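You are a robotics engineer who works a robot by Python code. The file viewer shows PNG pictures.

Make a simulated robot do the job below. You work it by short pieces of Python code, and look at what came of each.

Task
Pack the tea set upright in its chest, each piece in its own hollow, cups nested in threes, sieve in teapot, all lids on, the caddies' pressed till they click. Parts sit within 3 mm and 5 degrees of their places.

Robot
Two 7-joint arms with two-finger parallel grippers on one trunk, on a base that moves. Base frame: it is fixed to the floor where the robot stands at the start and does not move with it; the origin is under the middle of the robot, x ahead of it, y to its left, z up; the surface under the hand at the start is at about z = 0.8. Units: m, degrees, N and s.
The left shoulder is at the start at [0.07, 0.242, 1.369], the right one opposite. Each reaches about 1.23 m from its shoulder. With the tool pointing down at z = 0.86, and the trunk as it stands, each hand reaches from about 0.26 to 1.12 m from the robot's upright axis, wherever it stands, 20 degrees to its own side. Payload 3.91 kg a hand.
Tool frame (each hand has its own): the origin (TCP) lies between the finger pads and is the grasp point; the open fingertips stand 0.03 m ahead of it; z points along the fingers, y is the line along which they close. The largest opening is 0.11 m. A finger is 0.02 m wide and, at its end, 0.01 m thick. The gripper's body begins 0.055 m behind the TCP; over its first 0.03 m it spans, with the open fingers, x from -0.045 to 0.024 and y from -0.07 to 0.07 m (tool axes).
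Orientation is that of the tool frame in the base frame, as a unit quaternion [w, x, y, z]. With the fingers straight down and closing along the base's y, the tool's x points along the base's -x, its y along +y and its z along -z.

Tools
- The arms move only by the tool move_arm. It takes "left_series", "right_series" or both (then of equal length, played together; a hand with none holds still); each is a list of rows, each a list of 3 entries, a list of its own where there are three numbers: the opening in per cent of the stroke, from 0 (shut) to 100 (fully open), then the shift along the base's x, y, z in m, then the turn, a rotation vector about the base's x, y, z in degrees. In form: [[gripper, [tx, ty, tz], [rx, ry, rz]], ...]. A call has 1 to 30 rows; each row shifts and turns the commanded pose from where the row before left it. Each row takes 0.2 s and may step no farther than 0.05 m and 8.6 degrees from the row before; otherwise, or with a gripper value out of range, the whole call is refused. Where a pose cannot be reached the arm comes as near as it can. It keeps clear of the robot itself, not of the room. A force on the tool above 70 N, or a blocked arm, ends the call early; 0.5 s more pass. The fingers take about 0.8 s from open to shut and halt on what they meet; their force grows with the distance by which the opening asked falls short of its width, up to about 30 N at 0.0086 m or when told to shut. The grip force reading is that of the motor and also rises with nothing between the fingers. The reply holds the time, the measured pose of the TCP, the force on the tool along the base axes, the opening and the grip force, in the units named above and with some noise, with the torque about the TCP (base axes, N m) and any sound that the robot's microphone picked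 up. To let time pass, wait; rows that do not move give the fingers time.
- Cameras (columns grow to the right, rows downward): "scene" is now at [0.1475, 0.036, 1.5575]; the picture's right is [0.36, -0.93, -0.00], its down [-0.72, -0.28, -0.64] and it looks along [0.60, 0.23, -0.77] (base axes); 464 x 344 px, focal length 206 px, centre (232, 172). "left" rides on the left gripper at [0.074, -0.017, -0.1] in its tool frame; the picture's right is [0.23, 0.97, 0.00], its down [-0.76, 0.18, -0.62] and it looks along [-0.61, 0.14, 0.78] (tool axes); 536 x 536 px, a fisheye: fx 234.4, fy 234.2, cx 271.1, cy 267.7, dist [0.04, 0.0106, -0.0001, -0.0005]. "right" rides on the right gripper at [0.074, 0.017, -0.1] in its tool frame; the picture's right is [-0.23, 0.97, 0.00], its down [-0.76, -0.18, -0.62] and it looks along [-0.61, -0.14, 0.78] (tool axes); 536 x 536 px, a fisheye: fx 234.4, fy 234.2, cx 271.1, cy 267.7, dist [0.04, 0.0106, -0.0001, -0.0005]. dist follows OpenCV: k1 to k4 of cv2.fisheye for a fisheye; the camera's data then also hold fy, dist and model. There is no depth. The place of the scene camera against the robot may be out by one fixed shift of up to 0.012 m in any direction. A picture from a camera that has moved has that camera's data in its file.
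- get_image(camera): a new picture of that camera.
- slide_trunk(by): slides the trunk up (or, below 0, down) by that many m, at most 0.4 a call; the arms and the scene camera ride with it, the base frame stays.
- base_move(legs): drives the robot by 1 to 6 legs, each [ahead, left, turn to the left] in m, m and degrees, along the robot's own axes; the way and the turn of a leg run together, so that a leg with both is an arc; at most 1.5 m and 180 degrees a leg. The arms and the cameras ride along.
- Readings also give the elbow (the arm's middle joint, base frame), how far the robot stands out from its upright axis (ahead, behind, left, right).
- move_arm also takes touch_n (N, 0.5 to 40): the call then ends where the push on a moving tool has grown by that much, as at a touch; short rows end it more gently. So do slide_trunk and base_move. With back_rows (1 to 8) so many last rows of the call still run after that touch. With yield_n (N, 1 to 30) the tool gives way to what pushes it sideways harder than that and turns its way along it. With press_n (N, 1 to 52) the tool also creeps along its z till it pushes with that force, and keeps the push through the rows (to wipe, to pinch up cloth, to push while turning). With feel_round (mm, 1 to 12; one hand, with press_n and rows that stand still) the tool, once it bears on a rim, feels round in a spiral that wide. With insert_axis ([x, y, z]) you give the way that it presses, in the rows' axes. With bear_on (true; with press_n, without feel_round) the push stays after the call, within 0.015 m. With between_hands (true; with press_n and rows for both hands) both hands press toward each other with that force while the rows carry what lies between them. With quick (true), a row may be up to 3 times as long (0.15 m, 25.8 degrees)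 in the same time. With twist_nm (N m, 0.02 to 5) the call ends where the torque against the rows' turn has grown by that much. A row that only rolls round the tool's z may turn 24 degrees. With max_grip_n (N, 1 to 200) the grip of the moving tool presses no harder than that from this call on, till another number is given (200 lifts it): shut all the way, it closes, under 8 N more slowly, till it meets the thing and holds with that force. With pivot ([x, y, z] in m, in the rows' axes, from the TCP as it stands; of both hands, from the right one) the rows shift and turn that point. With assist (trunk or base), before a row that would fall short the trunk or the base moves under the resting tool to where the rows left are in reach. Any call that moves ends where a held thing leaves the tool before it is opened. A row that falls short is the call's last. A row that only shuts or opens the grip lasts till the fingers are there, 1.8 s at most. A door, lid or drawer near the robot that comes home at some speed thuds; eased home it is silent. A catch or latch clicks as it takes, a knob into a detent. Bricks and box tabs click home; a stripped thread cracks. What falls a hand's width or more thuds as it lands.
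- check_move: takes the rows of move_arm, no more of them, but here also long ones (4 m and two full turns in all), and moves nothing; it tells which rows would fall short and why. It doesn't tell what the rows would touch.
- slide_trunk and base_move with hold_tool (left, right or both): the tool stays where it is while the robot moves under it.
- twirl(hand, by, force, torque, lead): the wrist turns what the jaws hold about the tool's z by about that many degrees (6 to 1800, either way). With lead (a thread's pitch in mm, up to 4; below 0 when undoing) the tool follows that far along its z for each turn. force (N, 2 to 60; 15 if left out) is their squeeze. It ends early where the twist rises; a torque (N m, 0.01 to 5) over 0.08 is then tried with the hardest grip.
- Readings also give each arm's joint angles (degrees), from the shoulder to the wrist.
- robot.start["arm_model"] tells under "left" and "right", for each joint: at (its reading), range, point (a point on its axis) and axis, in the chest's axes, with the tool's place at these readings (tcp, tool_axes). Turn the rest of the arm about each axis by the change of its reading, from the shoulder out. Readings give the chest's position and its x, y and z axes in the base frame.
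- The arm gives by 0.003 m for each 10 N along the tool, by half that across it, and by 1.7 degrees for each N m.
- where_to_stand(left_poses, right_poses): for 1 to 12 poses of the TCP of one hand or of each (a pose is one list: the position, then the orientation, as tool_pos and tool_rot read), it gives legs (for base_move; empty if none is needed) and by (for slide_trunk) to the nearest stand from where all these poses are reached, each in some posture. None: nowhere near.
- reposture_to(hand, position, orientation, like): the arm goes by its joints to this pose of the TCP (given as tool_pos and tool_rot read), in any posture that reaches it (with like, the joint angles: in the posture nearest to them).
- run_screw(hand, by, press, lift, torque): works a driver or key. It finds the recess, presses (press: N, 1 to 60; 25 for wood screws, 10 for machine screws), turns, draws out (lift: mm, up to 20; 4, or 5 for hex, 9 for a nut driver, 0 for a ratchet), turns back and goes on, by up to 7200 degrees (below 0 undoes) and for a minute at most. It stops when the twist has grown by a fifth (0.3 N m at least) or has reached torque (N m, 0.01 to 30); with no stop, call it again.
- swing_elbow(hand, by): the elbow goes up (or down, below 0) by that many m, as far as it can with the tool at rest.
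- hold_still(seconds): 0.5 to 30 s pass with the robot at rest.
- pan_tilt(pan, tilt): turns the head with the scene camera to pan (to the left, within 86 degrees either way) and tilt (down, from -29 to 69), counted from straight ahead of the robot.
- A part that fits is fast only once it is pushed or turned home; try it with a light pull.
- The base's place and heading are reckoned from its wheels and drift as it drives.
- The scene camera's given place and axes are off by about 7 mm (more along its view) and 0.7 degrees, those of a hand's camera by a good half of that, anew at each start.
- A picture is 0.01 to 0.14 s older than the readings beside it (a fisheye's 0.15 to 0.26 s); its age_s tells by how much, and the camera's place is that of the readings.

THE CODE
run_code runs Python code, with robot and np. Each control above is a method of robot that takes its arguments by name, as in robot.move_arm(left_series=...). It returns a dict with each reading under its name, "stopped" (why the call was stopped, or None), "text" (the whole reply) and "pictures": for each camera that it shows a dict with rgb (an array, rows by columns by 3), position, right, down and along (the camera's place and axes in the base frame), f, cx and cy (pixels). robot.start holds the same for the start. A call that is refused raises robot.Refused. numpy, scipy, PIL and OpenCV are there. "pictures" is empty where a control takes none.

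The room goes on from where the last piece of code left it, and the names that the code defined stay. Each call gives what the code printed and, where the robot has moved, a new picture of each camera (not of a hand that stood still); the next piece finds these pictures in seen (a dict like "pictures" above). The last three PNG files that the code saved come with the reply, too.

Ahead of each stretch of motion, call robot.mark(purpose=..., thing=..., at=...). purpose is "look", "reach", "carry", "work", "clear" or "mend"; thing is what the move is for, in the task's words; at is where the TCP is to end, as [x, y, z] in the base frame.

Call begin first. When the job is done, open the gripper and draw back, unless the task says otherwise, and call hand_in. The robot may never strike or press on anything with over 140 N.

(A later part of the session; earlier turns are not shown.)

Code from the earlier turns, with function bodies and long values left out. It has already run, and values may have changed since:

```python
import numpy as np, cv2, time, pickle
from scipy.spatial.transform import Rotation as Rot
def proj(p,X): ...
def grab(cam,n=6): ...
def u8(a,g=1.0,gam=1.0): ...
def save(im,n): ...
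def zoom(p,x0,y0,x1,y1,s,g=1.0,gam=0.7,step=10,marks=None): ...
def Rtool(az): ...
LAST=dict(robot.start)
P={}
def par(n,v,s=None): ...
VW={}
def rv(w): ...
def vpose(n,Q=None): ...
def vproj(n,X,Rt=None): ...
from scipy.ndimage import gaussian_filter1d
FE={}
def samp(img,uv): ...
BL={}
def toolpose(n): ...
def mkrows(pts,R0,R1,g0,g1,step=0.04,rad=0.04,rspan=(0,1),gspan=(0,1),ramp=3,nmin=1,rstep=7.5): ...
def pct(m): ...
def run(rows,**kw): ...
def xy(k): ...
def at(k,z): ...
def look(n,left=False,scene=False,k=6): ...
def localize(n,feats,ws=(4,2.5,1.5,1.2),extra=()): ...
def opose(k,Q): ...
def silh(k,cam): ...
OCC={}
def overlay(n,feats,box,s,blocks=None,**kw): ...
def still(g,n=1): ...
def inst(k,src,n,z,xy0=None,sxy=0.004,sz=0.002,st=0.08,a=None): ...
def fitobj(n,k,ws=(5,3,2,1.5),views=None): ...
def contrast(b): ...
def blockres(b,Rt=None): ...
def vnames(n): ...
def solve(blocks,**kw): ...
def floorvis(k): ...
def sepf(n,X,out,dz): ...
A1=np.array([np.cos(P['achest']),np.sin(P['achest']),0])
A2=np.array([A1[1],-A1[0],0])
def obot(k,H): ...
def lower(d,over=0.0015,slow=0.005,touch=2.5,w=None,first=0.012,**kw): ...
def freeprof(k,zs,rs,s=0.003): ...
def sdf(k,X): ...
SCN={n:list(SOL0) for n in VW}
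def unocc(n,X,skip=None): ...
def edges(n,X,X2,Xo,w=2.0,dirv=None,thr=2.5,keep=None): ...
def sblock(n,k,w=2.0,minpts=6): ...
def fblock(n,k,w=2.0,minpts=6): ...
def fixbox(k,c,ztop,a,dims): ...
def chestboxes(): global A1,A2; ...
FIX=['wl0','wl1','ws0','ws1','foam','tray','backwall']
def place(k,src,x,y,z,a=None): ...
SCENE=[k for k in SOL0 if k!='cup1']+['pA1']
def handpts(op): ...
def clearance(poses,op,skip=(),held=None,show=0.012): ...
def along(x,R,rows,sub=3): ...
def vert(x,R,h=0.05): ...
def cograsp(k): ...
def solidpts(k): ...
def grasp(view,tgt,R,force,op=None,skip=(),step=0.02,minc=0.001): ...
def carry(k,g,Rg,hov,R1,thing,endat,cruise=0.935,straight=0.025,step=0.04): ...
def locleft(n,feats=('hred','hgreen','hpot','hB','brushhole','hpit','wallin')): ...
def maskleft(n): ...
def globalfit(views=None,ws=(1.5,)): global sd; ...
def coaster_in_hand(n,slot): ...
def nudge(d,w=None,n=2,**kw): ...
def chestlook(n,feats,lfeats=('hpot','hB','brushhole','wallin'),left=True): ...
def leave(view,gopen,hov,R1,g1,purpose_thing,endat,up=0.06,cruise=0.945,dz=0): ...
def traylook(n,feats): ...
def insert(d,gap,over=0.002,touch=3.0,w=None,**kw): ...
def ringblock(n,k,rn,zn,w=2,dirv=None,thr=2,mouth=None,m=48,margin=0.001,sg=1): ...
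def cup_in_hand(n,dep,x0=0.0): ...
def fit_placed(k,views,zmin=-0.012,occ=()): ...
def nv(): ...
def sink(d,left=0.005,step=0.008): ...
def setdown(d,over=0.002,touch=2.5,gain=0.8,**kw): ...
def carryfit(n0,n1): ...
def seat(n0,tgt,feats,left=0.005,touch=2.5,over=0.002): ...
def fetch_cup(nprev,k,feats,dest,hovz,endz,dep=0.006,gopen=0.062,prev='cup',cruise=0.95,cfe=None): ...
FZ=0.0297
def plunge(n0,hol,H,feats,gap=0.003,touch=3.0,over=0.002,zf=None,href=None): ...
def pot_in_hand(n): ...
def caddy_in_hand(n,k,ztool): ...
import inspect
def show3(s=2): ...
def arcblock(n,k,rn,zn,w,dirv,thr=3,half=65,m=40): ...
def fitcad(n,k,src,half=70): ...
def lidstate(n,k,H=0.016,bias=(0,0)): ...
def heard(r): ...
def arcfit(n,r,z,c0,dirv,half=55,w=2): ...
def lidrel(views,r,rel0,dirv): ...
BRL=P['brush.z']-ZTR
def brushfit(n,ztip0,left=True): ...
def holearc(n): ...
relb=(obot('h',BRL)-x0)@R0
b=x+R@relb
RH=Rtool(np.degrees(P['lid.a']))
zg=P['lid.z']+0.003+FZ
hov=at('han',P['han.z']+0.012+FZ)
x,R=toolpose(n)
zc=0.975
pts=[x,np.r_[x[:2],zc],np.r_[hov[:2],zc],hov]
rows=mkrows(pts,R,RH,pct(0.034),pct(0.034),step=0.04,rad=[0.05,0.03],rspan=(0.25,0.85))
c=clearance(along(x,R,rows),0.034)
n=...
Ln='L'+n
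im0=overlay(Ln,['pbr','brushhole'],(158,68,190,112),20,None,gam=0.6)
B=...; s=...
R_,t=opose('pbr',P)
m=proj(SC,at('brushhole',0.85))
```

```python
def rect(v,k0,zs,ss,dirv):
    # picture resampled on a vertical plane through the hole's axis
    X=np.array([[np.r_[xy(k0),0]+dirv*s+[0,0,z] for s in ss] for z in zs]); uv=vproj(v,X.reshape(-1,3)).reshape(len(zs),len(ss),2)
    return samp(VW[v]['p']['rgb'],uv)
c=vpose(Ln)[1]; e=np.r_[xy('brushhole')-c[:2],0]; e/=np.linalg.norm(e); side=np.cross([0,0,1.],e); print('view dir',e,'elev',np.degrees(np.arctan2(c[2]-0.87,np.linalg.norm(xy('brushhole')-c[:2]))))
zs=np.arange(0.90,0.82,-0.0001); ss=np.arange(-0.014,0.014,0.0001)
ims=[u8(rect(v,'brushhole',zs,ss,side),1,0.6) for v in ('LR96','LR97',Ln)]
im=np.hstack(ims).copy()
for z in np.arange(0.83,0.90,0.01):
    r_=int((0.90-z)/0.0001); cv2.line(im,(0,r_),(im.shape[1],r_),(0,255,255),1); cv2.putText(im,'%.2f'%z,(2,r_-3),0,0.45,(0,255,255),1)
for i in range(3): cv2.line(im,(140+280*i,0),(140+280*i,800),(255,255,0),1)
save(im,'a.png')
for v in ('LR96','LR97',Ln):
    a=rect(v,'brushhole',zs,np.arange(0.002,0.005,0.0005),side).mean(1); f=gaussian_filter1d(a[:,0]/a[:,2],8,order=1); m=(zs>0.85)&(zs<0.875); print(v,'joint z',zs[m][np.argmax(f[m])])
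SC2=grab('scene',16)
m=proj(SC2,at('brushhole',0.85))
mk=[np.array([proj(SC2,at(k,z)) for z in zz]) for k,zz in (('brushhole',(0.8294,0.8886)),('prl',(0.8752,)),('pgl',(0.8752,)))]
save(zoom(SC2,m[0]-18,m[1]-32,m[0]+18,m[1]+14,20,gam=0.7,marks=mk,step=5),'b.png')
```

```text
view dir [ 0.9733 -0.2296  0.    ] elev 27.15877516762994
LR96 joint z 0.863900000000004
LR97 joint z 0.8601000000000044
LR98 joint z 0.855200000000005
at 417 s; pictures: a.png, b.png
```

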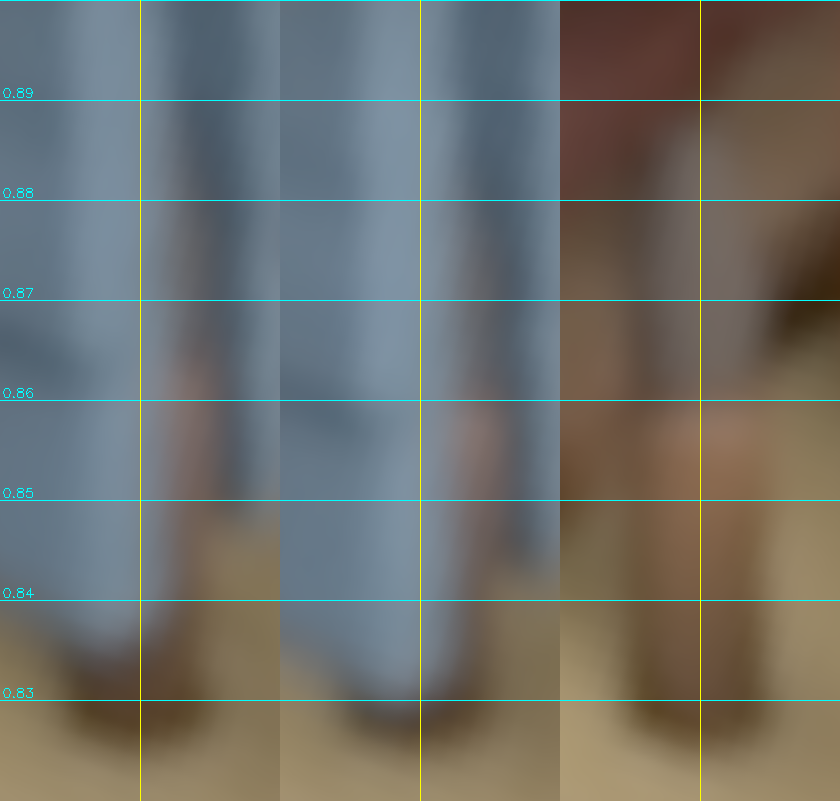

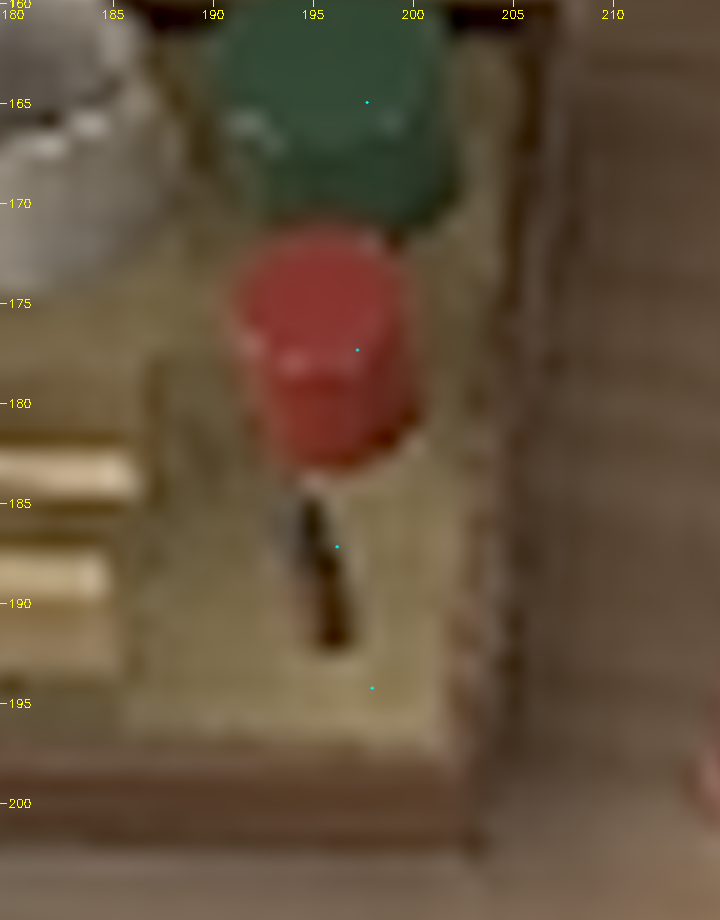

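```python
place('pbr','brush',P['brushhole.x']-0.0004,P['brushhole.y'],P['zfloor']+BRL)
r=grasp(n,at('han',zg),RH,28,step=0.014,skip=('lid',))
if r:
    n=nv(); look(n,left=True,k=8); SCN[n]=list(SCENE); localize(n,['lid','han'],ws=(4,3,2,1.2)); ng=n
    g,Rg=toolpose(n); print('lid in tool',(at('lid',P['lid.z'])-g)@Rg*1000,'turn',np.degrees(Rot.from_matrix(RH@Rg.T).as_rotvec()),LAST['right_mean force'],LAST['right_torque'])
    save(overlay(n,['lid','han'],(0,0,536,400),2,BL[n],gam=0.55),'a.png')
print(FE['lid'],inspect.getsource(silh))
```

```text
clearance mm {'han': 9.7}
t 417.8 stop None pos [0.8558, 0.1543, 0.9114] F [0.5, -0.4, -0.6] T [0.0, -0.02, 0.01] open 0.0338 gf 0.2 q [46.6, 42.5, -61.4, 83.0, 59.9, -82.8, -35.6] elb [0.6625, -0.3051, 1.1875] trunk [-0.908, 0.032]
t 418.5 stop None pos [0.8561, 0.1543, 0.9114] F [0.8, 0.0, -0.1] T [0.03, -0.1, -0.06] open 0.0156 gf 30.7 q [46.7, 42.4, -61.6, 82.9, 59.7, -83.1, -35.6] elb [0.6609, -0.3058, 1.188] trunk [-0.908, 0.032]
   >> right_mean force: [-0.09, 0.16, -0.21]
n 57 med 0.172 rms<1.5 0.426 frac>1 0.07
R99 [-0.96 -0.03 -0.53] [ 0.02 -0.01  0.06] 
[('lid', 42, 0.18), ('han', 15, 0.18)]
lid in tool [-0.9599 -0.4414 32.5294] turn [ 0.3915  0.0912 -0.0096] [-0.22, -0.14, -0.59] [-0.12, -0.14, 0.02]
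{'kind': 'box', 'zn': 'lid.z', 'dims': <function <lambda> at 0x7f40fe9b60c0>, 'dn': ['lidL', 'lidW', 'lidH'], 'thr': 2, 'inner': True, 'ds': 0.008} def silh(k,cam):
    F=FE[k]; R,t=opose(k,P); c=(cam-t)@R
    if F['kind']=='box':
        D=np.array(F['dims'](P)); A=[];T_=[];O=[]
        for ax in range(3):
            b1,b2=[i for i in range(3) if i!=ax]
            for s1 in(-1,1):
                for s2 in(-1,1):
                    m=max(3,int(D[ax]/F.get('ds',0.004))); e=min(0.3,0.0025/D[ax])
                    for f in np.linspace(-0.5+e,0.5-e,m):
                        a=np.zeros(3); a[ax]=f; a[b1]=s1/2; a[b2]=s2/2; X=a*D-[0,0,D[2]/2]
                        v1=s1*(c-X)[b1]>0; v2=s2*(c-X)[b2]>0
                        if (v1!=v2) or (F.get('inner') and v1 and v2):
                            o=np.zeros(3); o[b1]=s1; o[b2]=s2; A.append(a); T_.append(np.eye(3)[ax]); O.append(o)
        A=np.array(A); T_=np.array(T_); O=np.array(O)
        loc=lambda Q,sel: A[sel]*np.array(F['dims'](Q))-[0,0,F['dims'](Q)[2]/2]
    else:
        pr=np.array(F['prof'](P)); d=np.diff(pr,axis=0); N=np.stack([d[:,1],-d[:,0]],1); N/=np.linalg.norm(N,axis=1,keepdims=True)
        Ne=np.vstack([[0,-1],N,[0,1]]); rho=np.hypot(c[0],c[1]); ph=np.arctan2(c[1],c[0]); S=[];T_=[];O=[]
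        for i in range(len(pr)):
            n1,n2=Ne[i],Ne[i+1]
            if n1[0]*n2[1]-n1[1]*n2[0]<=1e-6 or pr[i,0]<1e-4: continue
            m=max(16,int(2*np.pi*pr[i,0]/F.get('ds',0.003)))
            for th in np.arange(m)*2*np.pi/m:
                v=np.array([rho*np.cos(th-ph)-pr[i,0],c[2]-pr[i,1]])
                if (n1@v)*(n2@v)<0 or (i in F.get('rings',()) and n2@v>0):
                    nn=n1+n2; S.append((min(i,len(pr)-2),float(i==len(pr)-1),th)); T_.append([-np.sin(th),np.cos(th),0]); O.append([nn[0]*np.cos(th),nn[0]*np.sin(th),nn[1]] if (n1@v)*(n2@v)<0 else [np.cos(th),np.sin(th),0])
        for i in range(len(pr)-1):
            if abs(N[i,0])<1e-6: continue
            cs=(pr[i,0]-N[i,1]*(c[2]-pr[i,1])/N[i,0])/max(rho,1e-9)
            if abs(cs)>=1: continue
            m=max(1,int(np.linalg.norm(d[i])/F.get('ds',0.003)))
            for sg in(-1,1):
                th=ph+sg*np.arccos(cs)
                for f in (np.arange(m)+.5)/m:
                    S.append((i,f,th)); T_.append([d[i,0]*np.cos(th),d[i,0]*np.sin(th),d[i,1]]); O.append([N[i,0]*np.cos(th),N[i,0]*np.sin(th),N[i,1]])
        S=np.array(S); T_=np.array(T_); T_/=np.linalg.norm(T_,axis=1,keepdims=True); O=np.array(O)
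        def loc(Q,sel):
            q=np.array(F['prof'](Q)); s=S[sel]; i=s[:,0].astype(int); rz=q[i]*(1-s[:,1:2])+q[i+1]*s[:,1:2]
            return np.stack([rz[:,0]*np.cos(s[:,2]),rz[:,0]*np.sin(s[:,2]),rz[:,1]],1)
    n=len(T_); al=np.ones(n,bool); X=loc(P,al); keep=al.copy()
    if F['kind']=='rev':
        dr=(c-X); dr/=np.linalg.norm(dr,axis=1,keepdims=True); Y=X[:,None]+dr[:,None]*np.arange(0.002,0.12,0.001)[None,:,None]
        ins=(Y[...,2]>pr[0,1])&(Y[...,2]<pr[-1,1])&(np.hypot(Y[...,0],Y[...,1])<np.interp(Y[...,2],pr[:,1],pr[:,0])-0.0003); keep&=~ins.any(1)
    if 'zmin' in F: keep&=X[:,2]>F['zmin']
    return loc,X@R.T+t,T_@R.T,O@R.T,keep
at 419 s; pictures: scene, right, a.png
```

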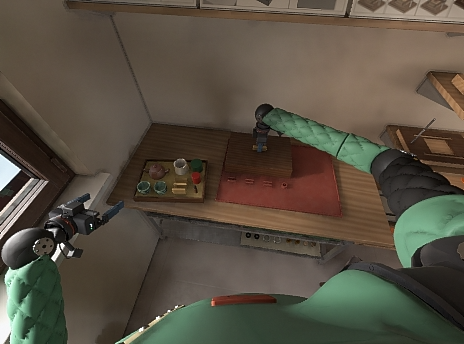

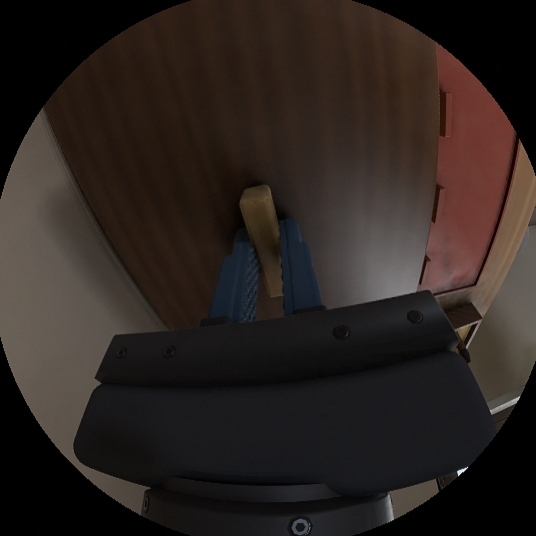

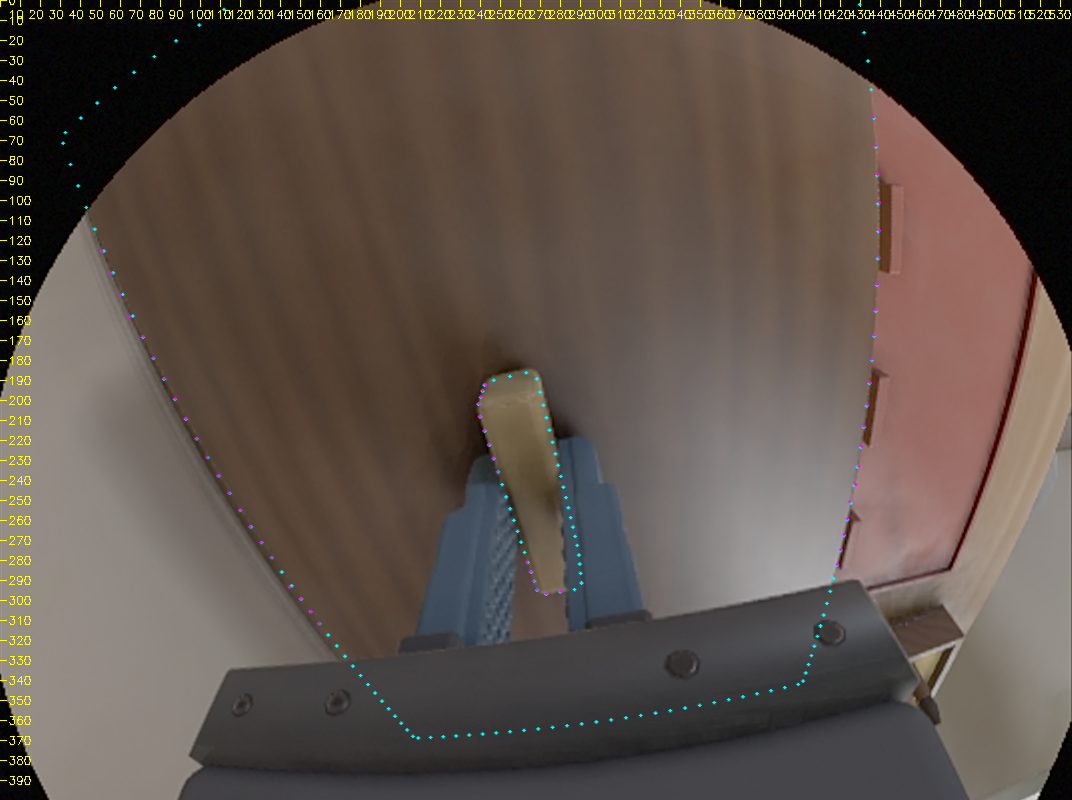

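```python
tgt_top=0.8382+0.065
robot.mark(purpose='carry',thing='chest lid',at=at('ch',tgt_top+0.0325).tolist())
r=run([[0,[0,0,z],[0,0,0]] for z in (0.002,0.005,0.007,0.006,0.003)])
n=nv(); look(n,left=True,k=8); print(LAST['right_mean force'],LAST['right_torque'],LAST['right_opening'])
def lidinhand(n,w0=4):
    x,R=toolpose(n); gx,gR_=toolpose(ng); Rl,tl=opose('lid',P); Rn=R@gR_.T@Rl; tn=x+R@(gR_.T@(tl-gx))
    a=np.arctan2(Rn[1,0],Rn[0,0]); w=Rot.from_matrix(Rn@rv([0,0,-a])).as_rotvec()
    for k,src,dz in (('hl','lid',0),('hh','han',P['han.z']-P['lid.z'])):
        F=dict(FE[src]); F['zn']=k+'.z'; FE[k]=F; t=tn+Rn[:,2]*dz
        par(k+'.x',t[0],0.002); par(k+'.y',t[1],0.002); par(k+'.z',t[2],0.002); par(k+'.rx',w[0],0.02); par(k+'.ry',w[1],0.02); par(k+'.a',a,0.02)
    return tn,w,a
print(lidinhand(n))
save(np.hstack([zoom(VW[ng]['p'],225,170,315,310,6,gam=0.55),zoom(VW[n]['p'],225,170,315,310,6,gam=0.55)]),'a.png')
save(overlay(n,['hl','hh'],(0,0,536,400),2,None,gam=0.55),'b.png')
save(overlay('L'+n,['hl','hh'],(40,60,220,180),6,None,gam=0.6),'c.png')
```

```text
t 420.3 stop None pos [0.858, 0.1537, 0.9344] F [0.1, -0.3, -5.7] T [0.02, 0.01, -0.01] open 0.0156 gf 30.1 q [47.5, 43.1, -61.0, 84.7, 60.3, -84.9, -34.9] elb [0.6652, -0.3094, 1.196] trunk [-0.908, 0.032]
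[0.08, 0.04, -4.27] [0.0, -0.04, -0.01] 0.0156
(array([0.8562, 0.1545, 0.9034]), array([-0.0003,  0.0025,  0.    ]), np.float64(1.8618493036024173))
at 421 s; pictures: scene, right, a.png, b.png, c.png
```

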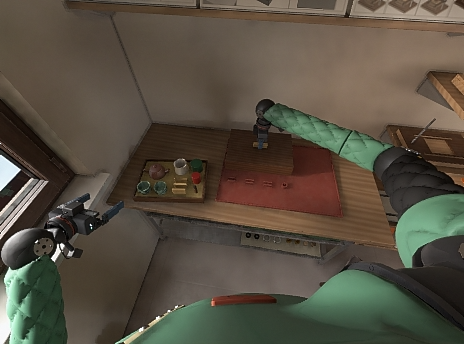

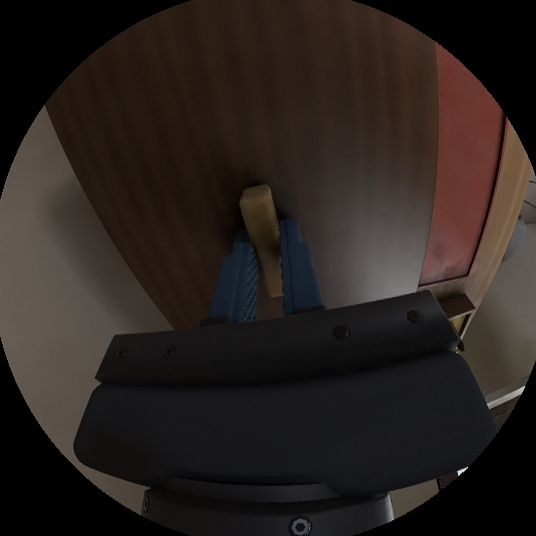

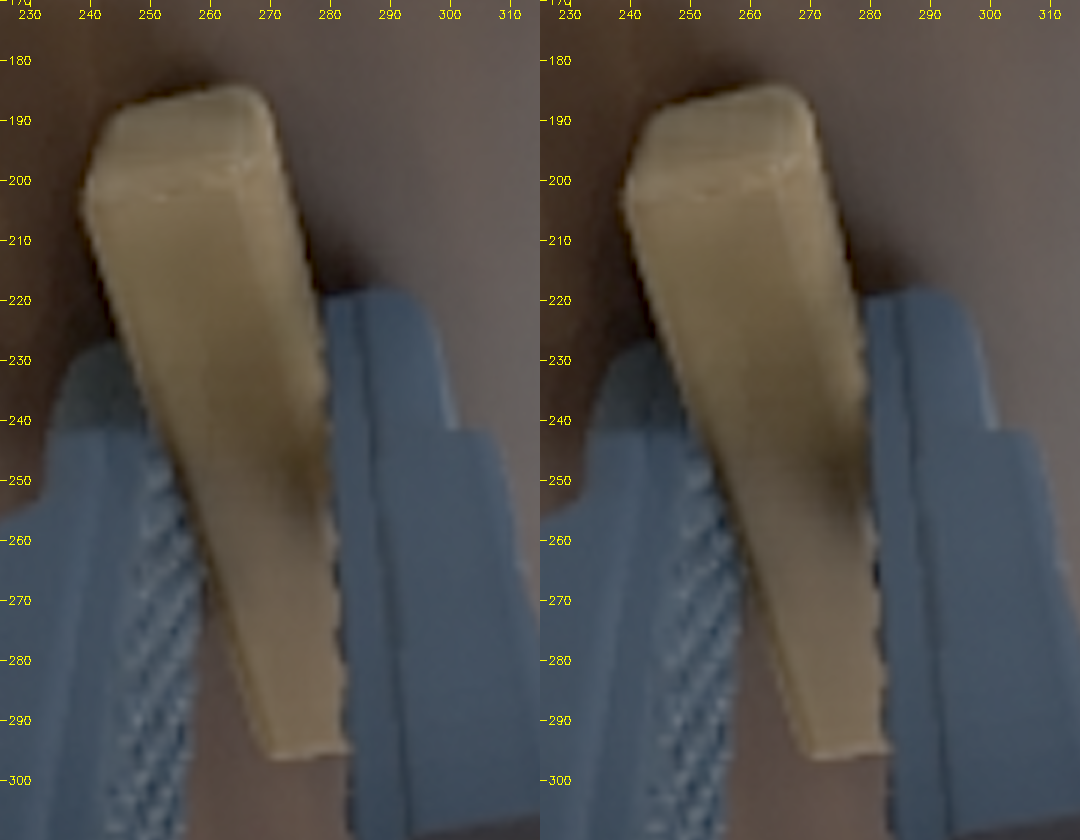

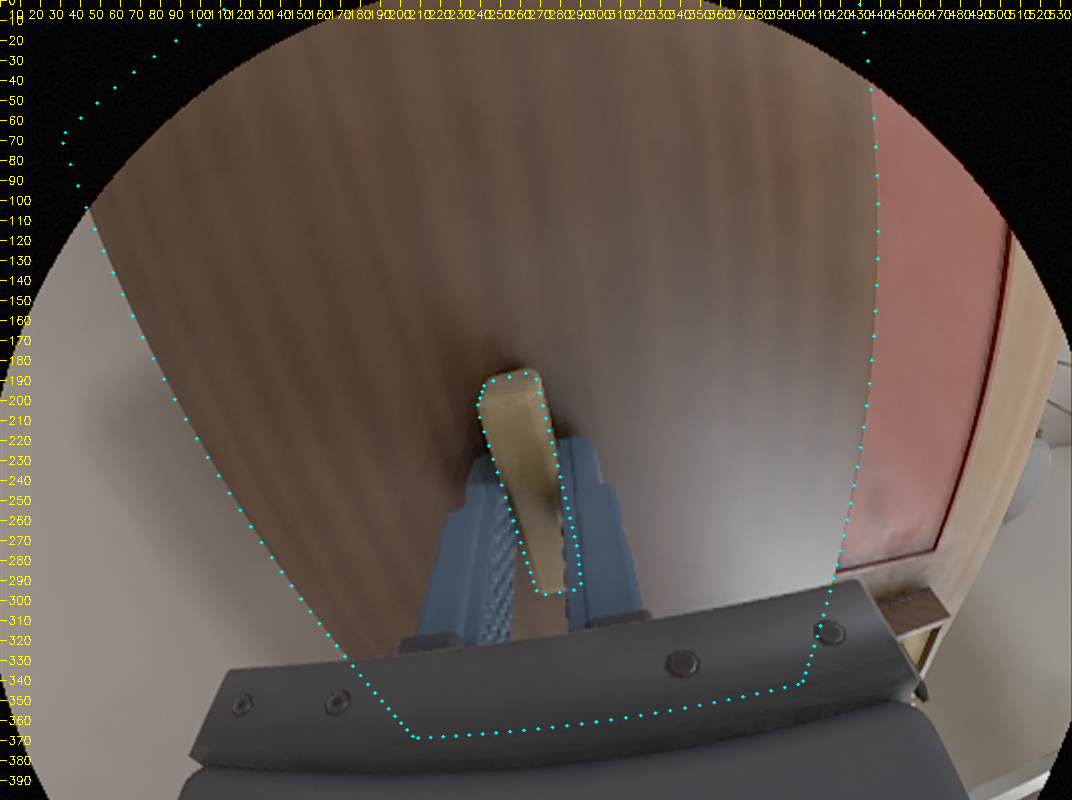

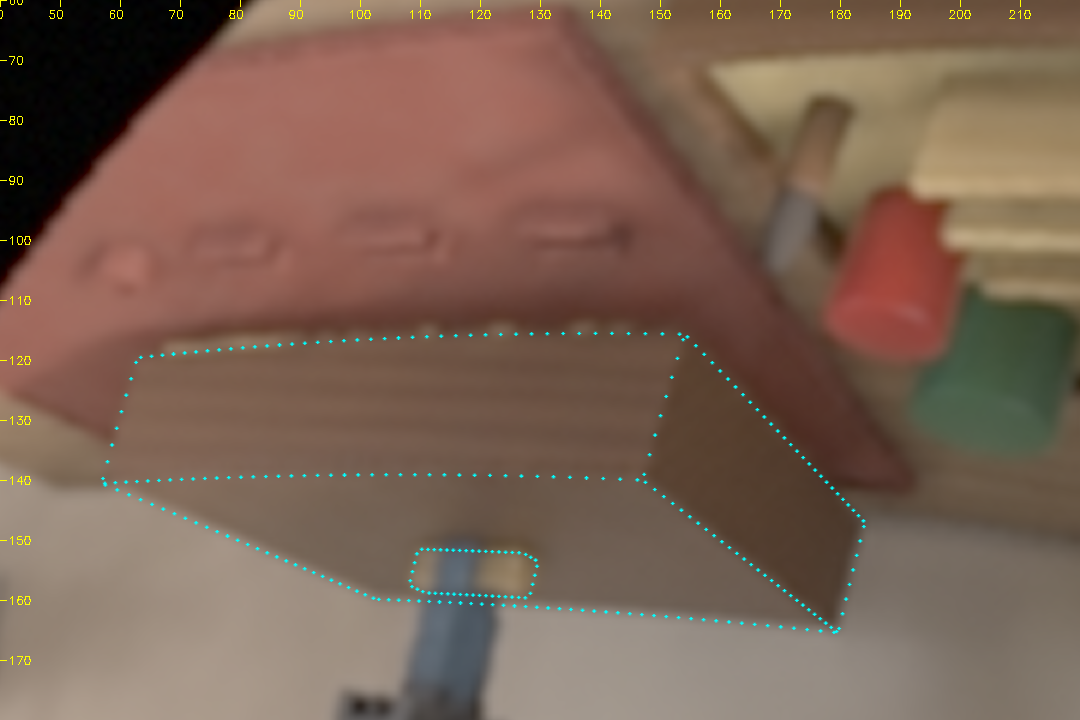

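```python
x,R=toolpose(n); gx,gR_=toolpose(ng); Rl,tl=opose('lid',P); RREL=gR_.T@Rl; TREL=gR_.T@(tl-gx)
Rlid=rv([0,0,P['achest']]) if P['achest']<7 else rv([0,0,np.radians(P['achest'])])
R1=Rlid@RREL.T; top=at('ch',0.905+0.0734); hov=top-R1@TREL; print(hov,np.degrees(Rot.from_matrix(R1@R.T).as_rotvec()))
for k in ('lid','han'):
    if k in SCENE: SCENE.remove(k)
rows=mkrows([x,np.r_[x[:2],hov[2]],hov],R,R1,0,0,step=0.026,rad=0.045,rspan=(0.15,0.85),ramp=4)
Lh=np.array([[a,b,-0.0734] for a in np.linspace(-0.1627,0.1627,40) for b in(-0.1156,0.1156)]+[[a,b,-0.0734] for a in(-0.1627,0.1627) for b in np.linspace(-0.1156,0.1156,30)])
held=Lh@RREL.T+TREL; out={}
for xx,RR in along(x,R,rows,2):
    X=held@RR.T+xx
    for k in SCENE+FIX: out[k]=min(out.get(k,9),sdf(k,X).min())
print(len(rows),{k:round(v*1000,1) for k,v in out.items() if v<0.04}); t=robot.check_move(right_series=rows)['text']; print(t)
if min(out.values())>0.012 and t=='every row is in reach':
    r=run(rows)
    n=nv(); look(n,left=True,scene=True,k=8); print(LAST['right_mean force'],LAST['right_torque'],LAST['right_opening'])
    Ln='L'+n; print(lidinhand(n))
    save(overlay(n,['hl','hh'],(0,0,536,400),2,None,gam=0.55),'a.png')
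    save(overlay(Ln,['hl','hh','wallin'],(120,35,380,200),4.8,None,gam=0.6),'b.png')
```

```text
[0.5436 0.4893 1.0109] [ 0.0256 -0.1396  6.0086]
24 {'pc3': np.float64(38.0), 'pc2': np.float64(38.0), 'pc1': np.float64(37.9), 'pA3': np.float64(37.4), 'pB3': np.float64(37.4), 'ppit': np.float64(27.3), 'ppot': np.float64(39.6), 'psiv': np.float64(38.0), 'ppl': np.float64(16.7), 'pgc': np.float64(34.3), 'pgl': np.float64(29.9), 'prc': np.float64(34.7), 'prl': np.float64(30.0), 'pbr': np.float64(16.4), 'tray': np.float64(25.2)}
every row is in reach
t 426.7 stop None pos [0.5438, 0.49, 1.0091] F [0.7, -0.6, -4.4] T [0.05, -0.02, 0.0] open 0.0156 gf 29.9 q [54.6, 11.2, -69.0, 84.3, 53.5, -97.3, -12.2] elb [0.6004, -0.0135, 1.1647] trunk [-0.908, 0.032]
[0.0, -0.3, -4.88] [0.0, 0.04, 0.02] 0.0156
(array([0.5442, 0.4898, 0.9775]), array([ 0.005 ,  0.0013, -0.    ]), np.float64(1.970382800912263))
at 427 s; pictures: scene, right, a.png, b.png
```

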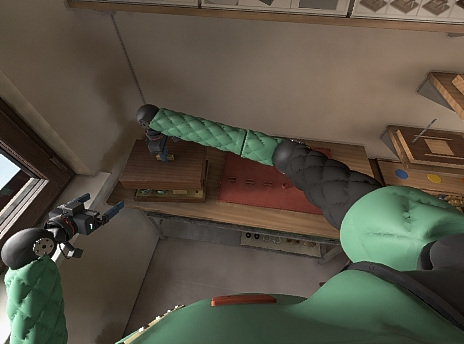

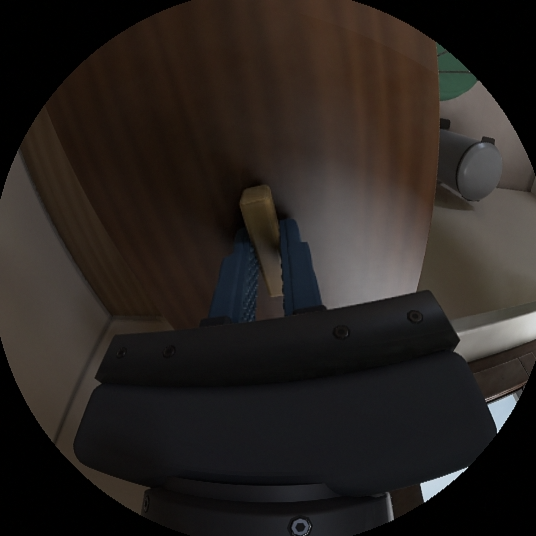

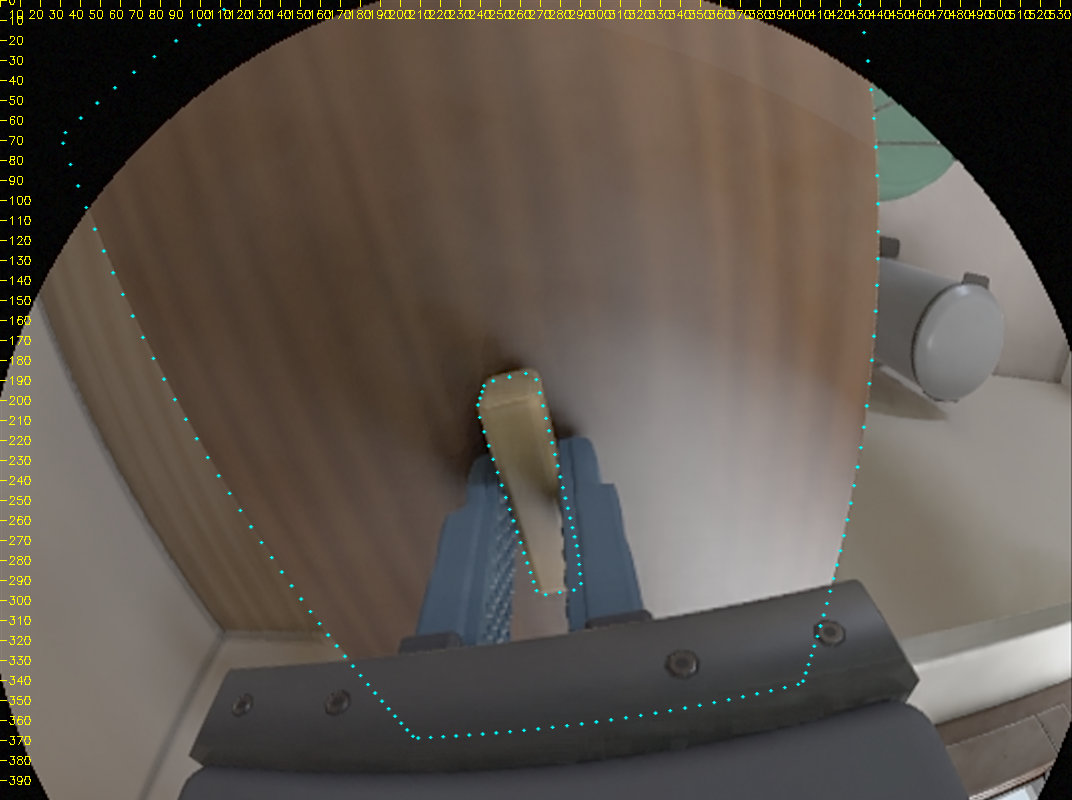

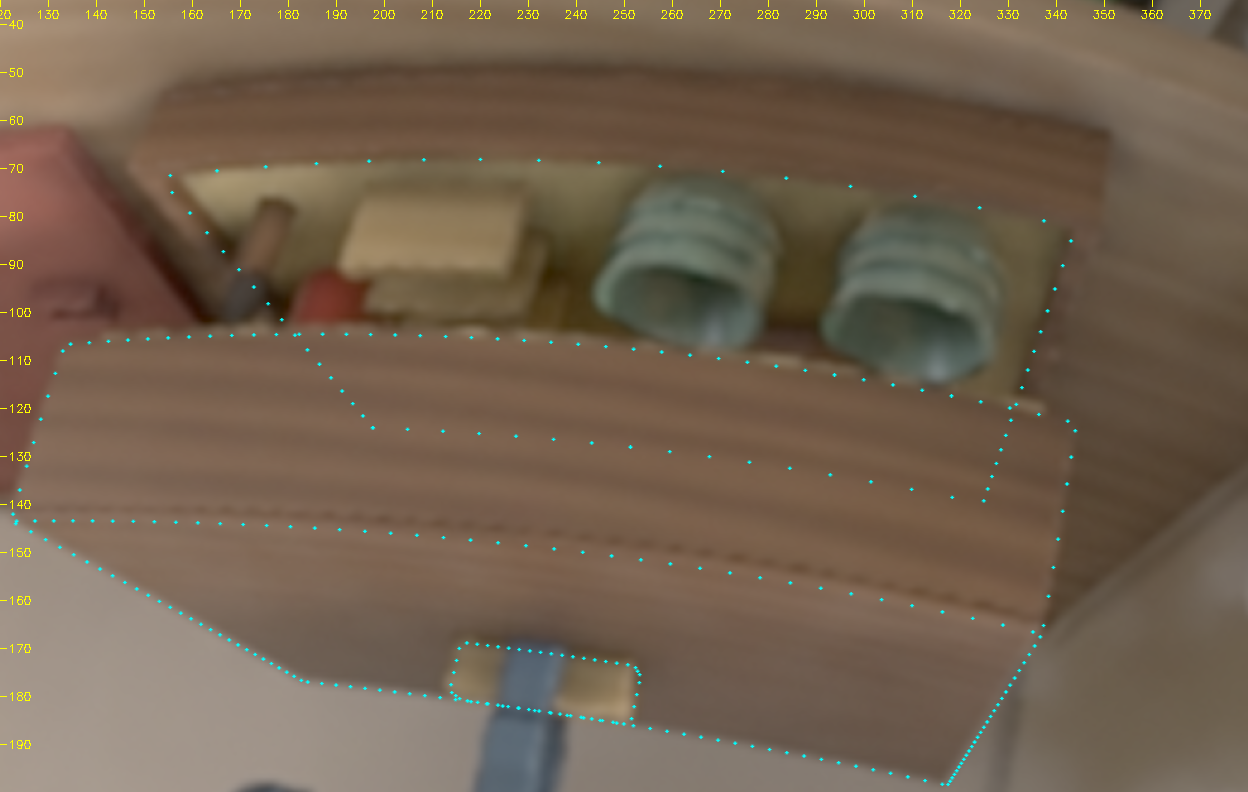

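```python
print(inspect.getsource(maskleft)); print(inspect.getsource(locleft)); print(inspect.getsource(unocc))
print({k:round(float(v),4) for k,v in P.items() if k.startswith('ch') or k in('achest','zwall','lidL','lidW','lidH','ztable','wall')})
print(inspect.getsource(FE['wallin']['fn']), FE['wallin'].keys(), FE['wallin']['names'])
save(zoom(VW[Ln]['p'],115,40,235,160,9,gam=0.55),'a.png'); save(zoom(VW[Ln]['p'],265,50,375,205,7,gam=0.55),'b.png')
```

```text
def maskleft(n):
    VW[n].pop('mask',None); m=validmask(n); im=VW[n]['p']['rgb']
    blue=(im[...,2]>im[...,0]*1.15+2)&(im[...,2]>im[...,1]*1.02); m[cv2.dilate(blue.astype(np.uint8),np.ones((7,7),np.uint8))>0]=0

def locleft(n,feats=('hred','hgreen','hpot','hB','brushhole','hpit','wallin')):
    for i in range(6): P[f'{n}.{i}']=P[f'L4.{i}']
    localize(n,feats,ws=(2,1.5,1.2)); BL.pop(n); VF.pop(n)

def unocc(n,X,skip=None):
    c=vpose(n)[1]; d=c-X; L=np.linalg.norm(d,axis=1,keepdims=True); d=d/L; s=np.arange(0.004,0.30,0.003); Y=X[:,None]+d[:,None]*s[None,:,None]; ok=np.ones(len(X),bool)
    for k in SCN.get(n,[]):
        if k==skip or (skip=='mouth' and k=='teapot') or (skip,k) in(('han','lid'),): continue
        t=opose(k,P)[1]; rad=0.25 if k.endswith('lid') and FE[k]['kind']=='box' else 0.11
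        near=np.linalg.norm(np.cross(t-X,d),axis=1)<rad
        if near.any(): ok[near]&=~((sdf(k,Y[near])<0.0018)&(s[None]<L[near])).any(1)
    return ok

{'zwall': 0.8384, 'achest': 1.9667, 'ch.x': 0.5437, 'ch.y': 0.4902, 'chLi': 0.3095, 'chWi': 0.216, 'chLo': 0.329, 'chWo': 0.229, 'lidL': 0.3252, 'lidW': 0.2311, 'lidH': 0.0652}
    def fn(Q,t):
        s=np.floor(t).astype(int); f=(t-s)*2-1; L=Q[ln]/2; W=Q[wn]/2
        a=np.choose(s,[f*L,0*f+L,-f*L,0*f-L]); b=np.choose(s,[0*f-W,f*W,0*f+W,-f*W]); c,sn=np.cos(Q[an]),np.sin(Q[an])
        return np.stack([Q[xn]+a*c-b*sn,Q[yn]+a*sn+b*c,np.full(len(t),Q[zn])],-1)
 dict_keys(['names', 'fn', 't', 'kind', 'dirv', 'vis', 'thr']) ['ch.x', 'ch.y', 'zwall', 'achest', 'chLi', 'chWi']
at 427 s; pictures: a.png, b.png
```

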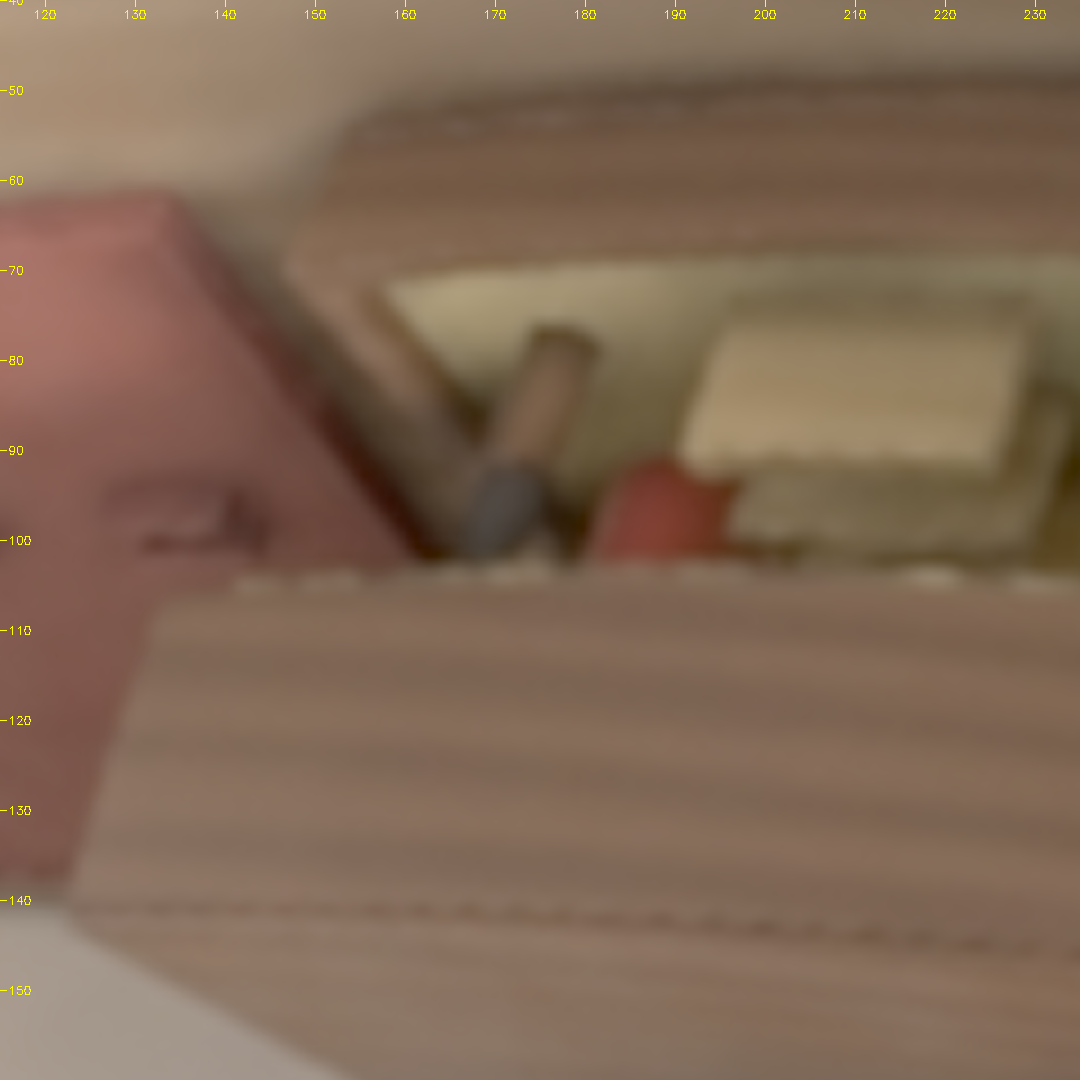

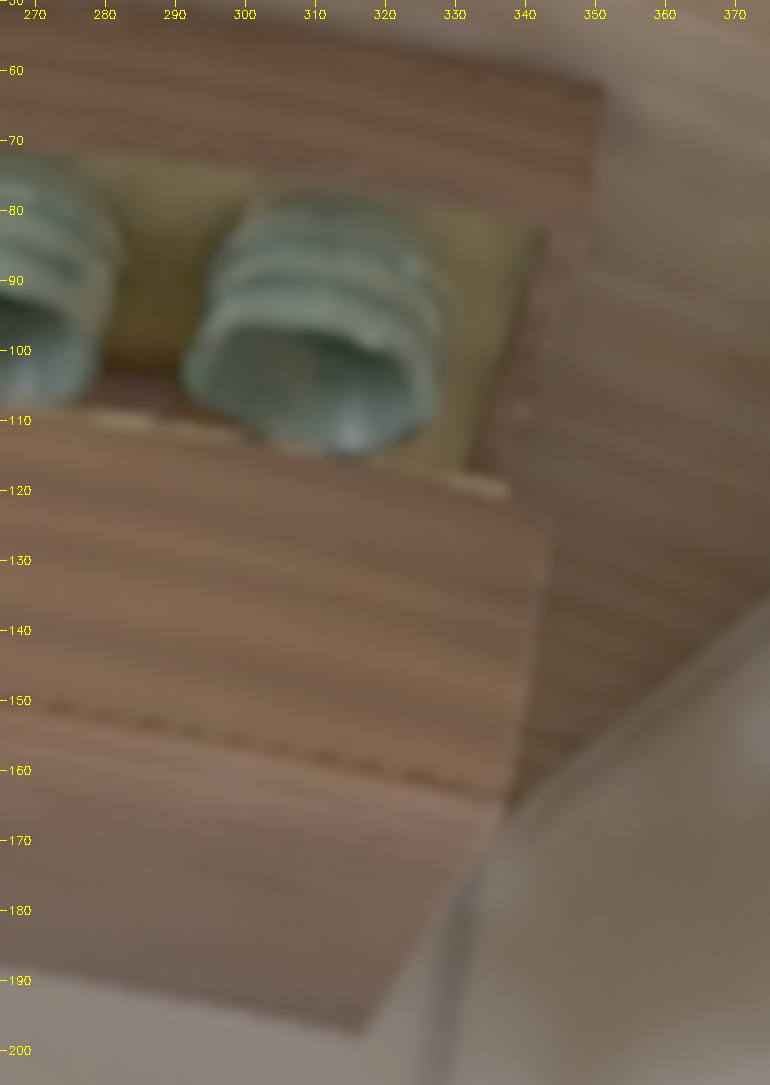

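```python
FE['chb']=dict(kind='box',zn='chb.z',dims=lambda Q:(Q['chbL'],Q['chbW'],Q['chbH']),dn=['chbL','chbW','chbH'],thr=1.2,ds=0.003)
par('chb.x',P['ch.x'],0.001); par('chb.y',P['ch.y'],0.001); par('chb.z',P['zwall'],0.0005); par('chb.a',P['achest'],0.002); par('chbL',0.3255,0.002); par('chbW',0.2319,0.002); par('chbH',0.0384,0.003)
def chloc(X): 
    d=X[:,:2]-xy('ch'); return d@A1[:2],d@A2[:2]
def chbkeep(uv,X):
    a,b=chloc(X); return (b<-0.112)&(X[:,2]>0.806)&(X[:,2]<0.836)
SCN['LR98']=[k for k in SCN['LR98'] if k not in('lid','han')]
OCC[('LR98','chb')]=chbkeep
b=sblock('LR98','chb',2); print(np.round(blockres(b),2), np.round(b['uv'][:,0]))
def lidfit(n,show_=True):
    Ln='L'+n; lidinhand(n); FE['hl'].update(inner=False,ds=0.004,thr=1.5)
    SCN[Ln]=list(SCENE)+['hl']; maskleft(Ln); locleft(Ln,('wallin','foamedge','pA3','pB3','pc1'))
    OCC[(Ln,'chb')]=chbkeep; bc=sblock(Ln,'chb',2); rs=blockres(bc); print('chest ends res',[round(float(np.median(rs[m])),2) for m in (bc['uv'][:,0]<250,bc['uv'][:,0]>250)])
    def keep(uv,X):
        a,b=chloc(X); low=X[:,2]<P['hl.z']-0.06
        return ~low&~((np.abs(uv[:,0]-232)<32)&(b>0))
    OCC[(Ln,'hl')]=keep
    fk=np.array([P['hl.x'],P['hl.y'],P['hl.z'],P['hl.rx'],P['hl.ry'],P['hl.a']])
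    par('hl.rx',fk[3],0.003); par('hl.ry',fk[4],0.003); par('hl.a',fk[5],0.004); par('hl.x',fk[0],0.0015); par('hl.y',fk[1],0.0015); par('hl.z',fk[2],0.0015)
    for w in (2.5,1.5,1.2):
        B=[sblock(Ln,'hl',w)]; s=solve(B,free=lambda q:q.split('.')[0]=='hl',verbose=(w==1.2),cov=True)
    for nm,v in (('arm',fk),('left',np.array([P['hl.x'],P['hl.y'],P['hl.z'],P['hl.rx'],P['hl.ry'],P['hl.a']]))):
        Rr=rv([v[3],v[4],0]); lip=v[:3]-Rr[:,2]*0.0734; d=lip[:2]-xy('ch')
        print(nm,'lip z',round(lip[2],4),'off A1,A2',np.round([d@A1[:2]*1000,d@A2[:2]*1000],2),'tilt',np.degrees(v[3:5]).round(2),'yaw',round(np.degrees(v[5]-P['achest']),2))
    print({q:round(float(v*1000),2) for q,v in s.items()})
    return B+[bc],fk
B,fk=lidfit(n)
save(overlay(Ln,['hl','chb'],(115,35,375,205),4.8,B,gam=0.6),'a.png')
```

```text
[-0.55 -0.52 -0.4  -0.   -0.1  -0.23  0.09  0.42  0.62 -0.34  0.    0.62  0.92  0.73  1.01  0.94  0.65  0.55  0.59  0.66] [152. 152. 151. 151. 151. 150. 150. 149. 149. 147. 353. 352. 352. 352. 351. 351. 351. 351. 351. 351.]
n 162 med 0.246 rms<1.5 0.583 frac>1 0.148
LR101 [-0.92  0.76  0.05] [0.02 0.03 0.  ] 
[('wallin', 34, 0.1), ('foamedge', 11, 0.26), ('pA3', 52, 0.31), ('pB3', 47, 0.34), ('pc1', 18, 0.57)]
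chest ends res [0.04, 0.18]
n 184 med 0.087 rms<1.5 0.263 frac>1 0.011
arm lip z 0.9041 off A1,A2 [-0.15  0.34] tilt [0.28 0.07] yaw 0.21
left lip z 0.9036 off A1,A2 [ 0.21 -0.5 ] tilt [0.33 0.02] yaw -0.15
{'hl.x': 0.35, 'hl.y': 0.16, 'hl.z': 0.15, 'hl.a': 1.55, 'hl.rx': 0.89, 'hl.ry': 1.53}
at 427 s; pictures: a.png
```

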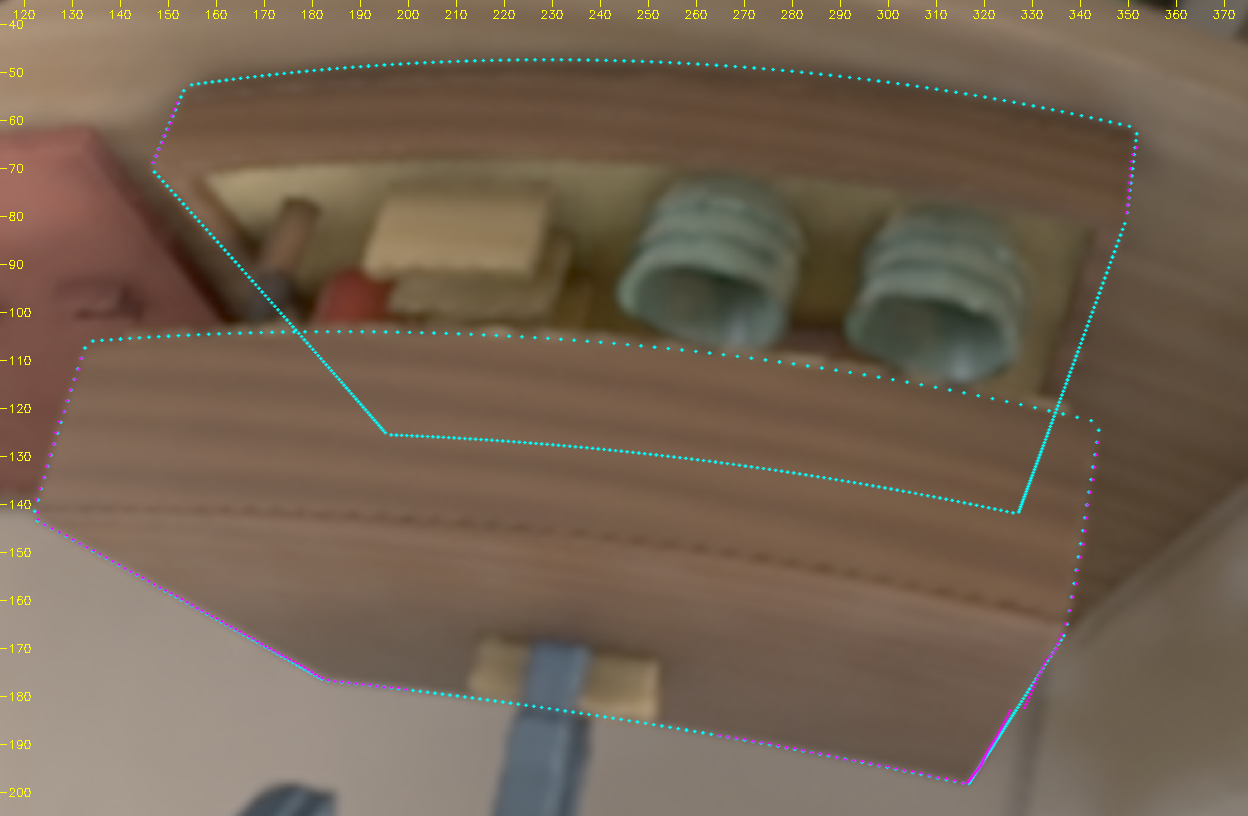

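```python
w=np.radians([-0.3,-0.04,-0.03]); d=np.array([0.0001,0.0,0])-np.cross(w,[0,0,-0.106]); h=0.9038-0.8384-0.0045
m=13; fl=np.zeros(m); fl[:2]=0.5
rows=[[0,[float(d[0]*a),float(d[1]*a),-h/m],(np.degrees(w)*a).tolist()] for a in fl]
r=run(rows,touch_n=3)
n=nv(); look(n,left=True,scene=True,k=8); Ln='L'+n; print(LAST['right_mean force'],LAST['right_torque'],LAST['right_opening'])
save(zoom(VW[Ln]['p'],120,35,380,190,4.8,gam=0.6),'a.png')
save(np.hstack([zoom(VW[ng]['p'],225,170,315,310,4,gam=0.55),zoom(VW[n]['p'],225,170,315,310,4,gam=0.55)]),'b.png')
```

```text
t 430.3 stop None pos [0.5451, 0.4903, 0.9469] F [-0.3, 0.3, -5.2] T [-0.01, 0.01, 0.01] open 0.0156 gf 30.2 q [52.1, 10.3, -70.6, 80.0, 51.0, -93.3, -13.7] elb [0.5846, -0.0139, 1.1424] trunk [-0.908, 0.032]
[0.08, 0.16, -4.89] [0.0, 0.03, -0.02] 0.0156
at 431 s; pictures: scene, right, a.png, b.png
```

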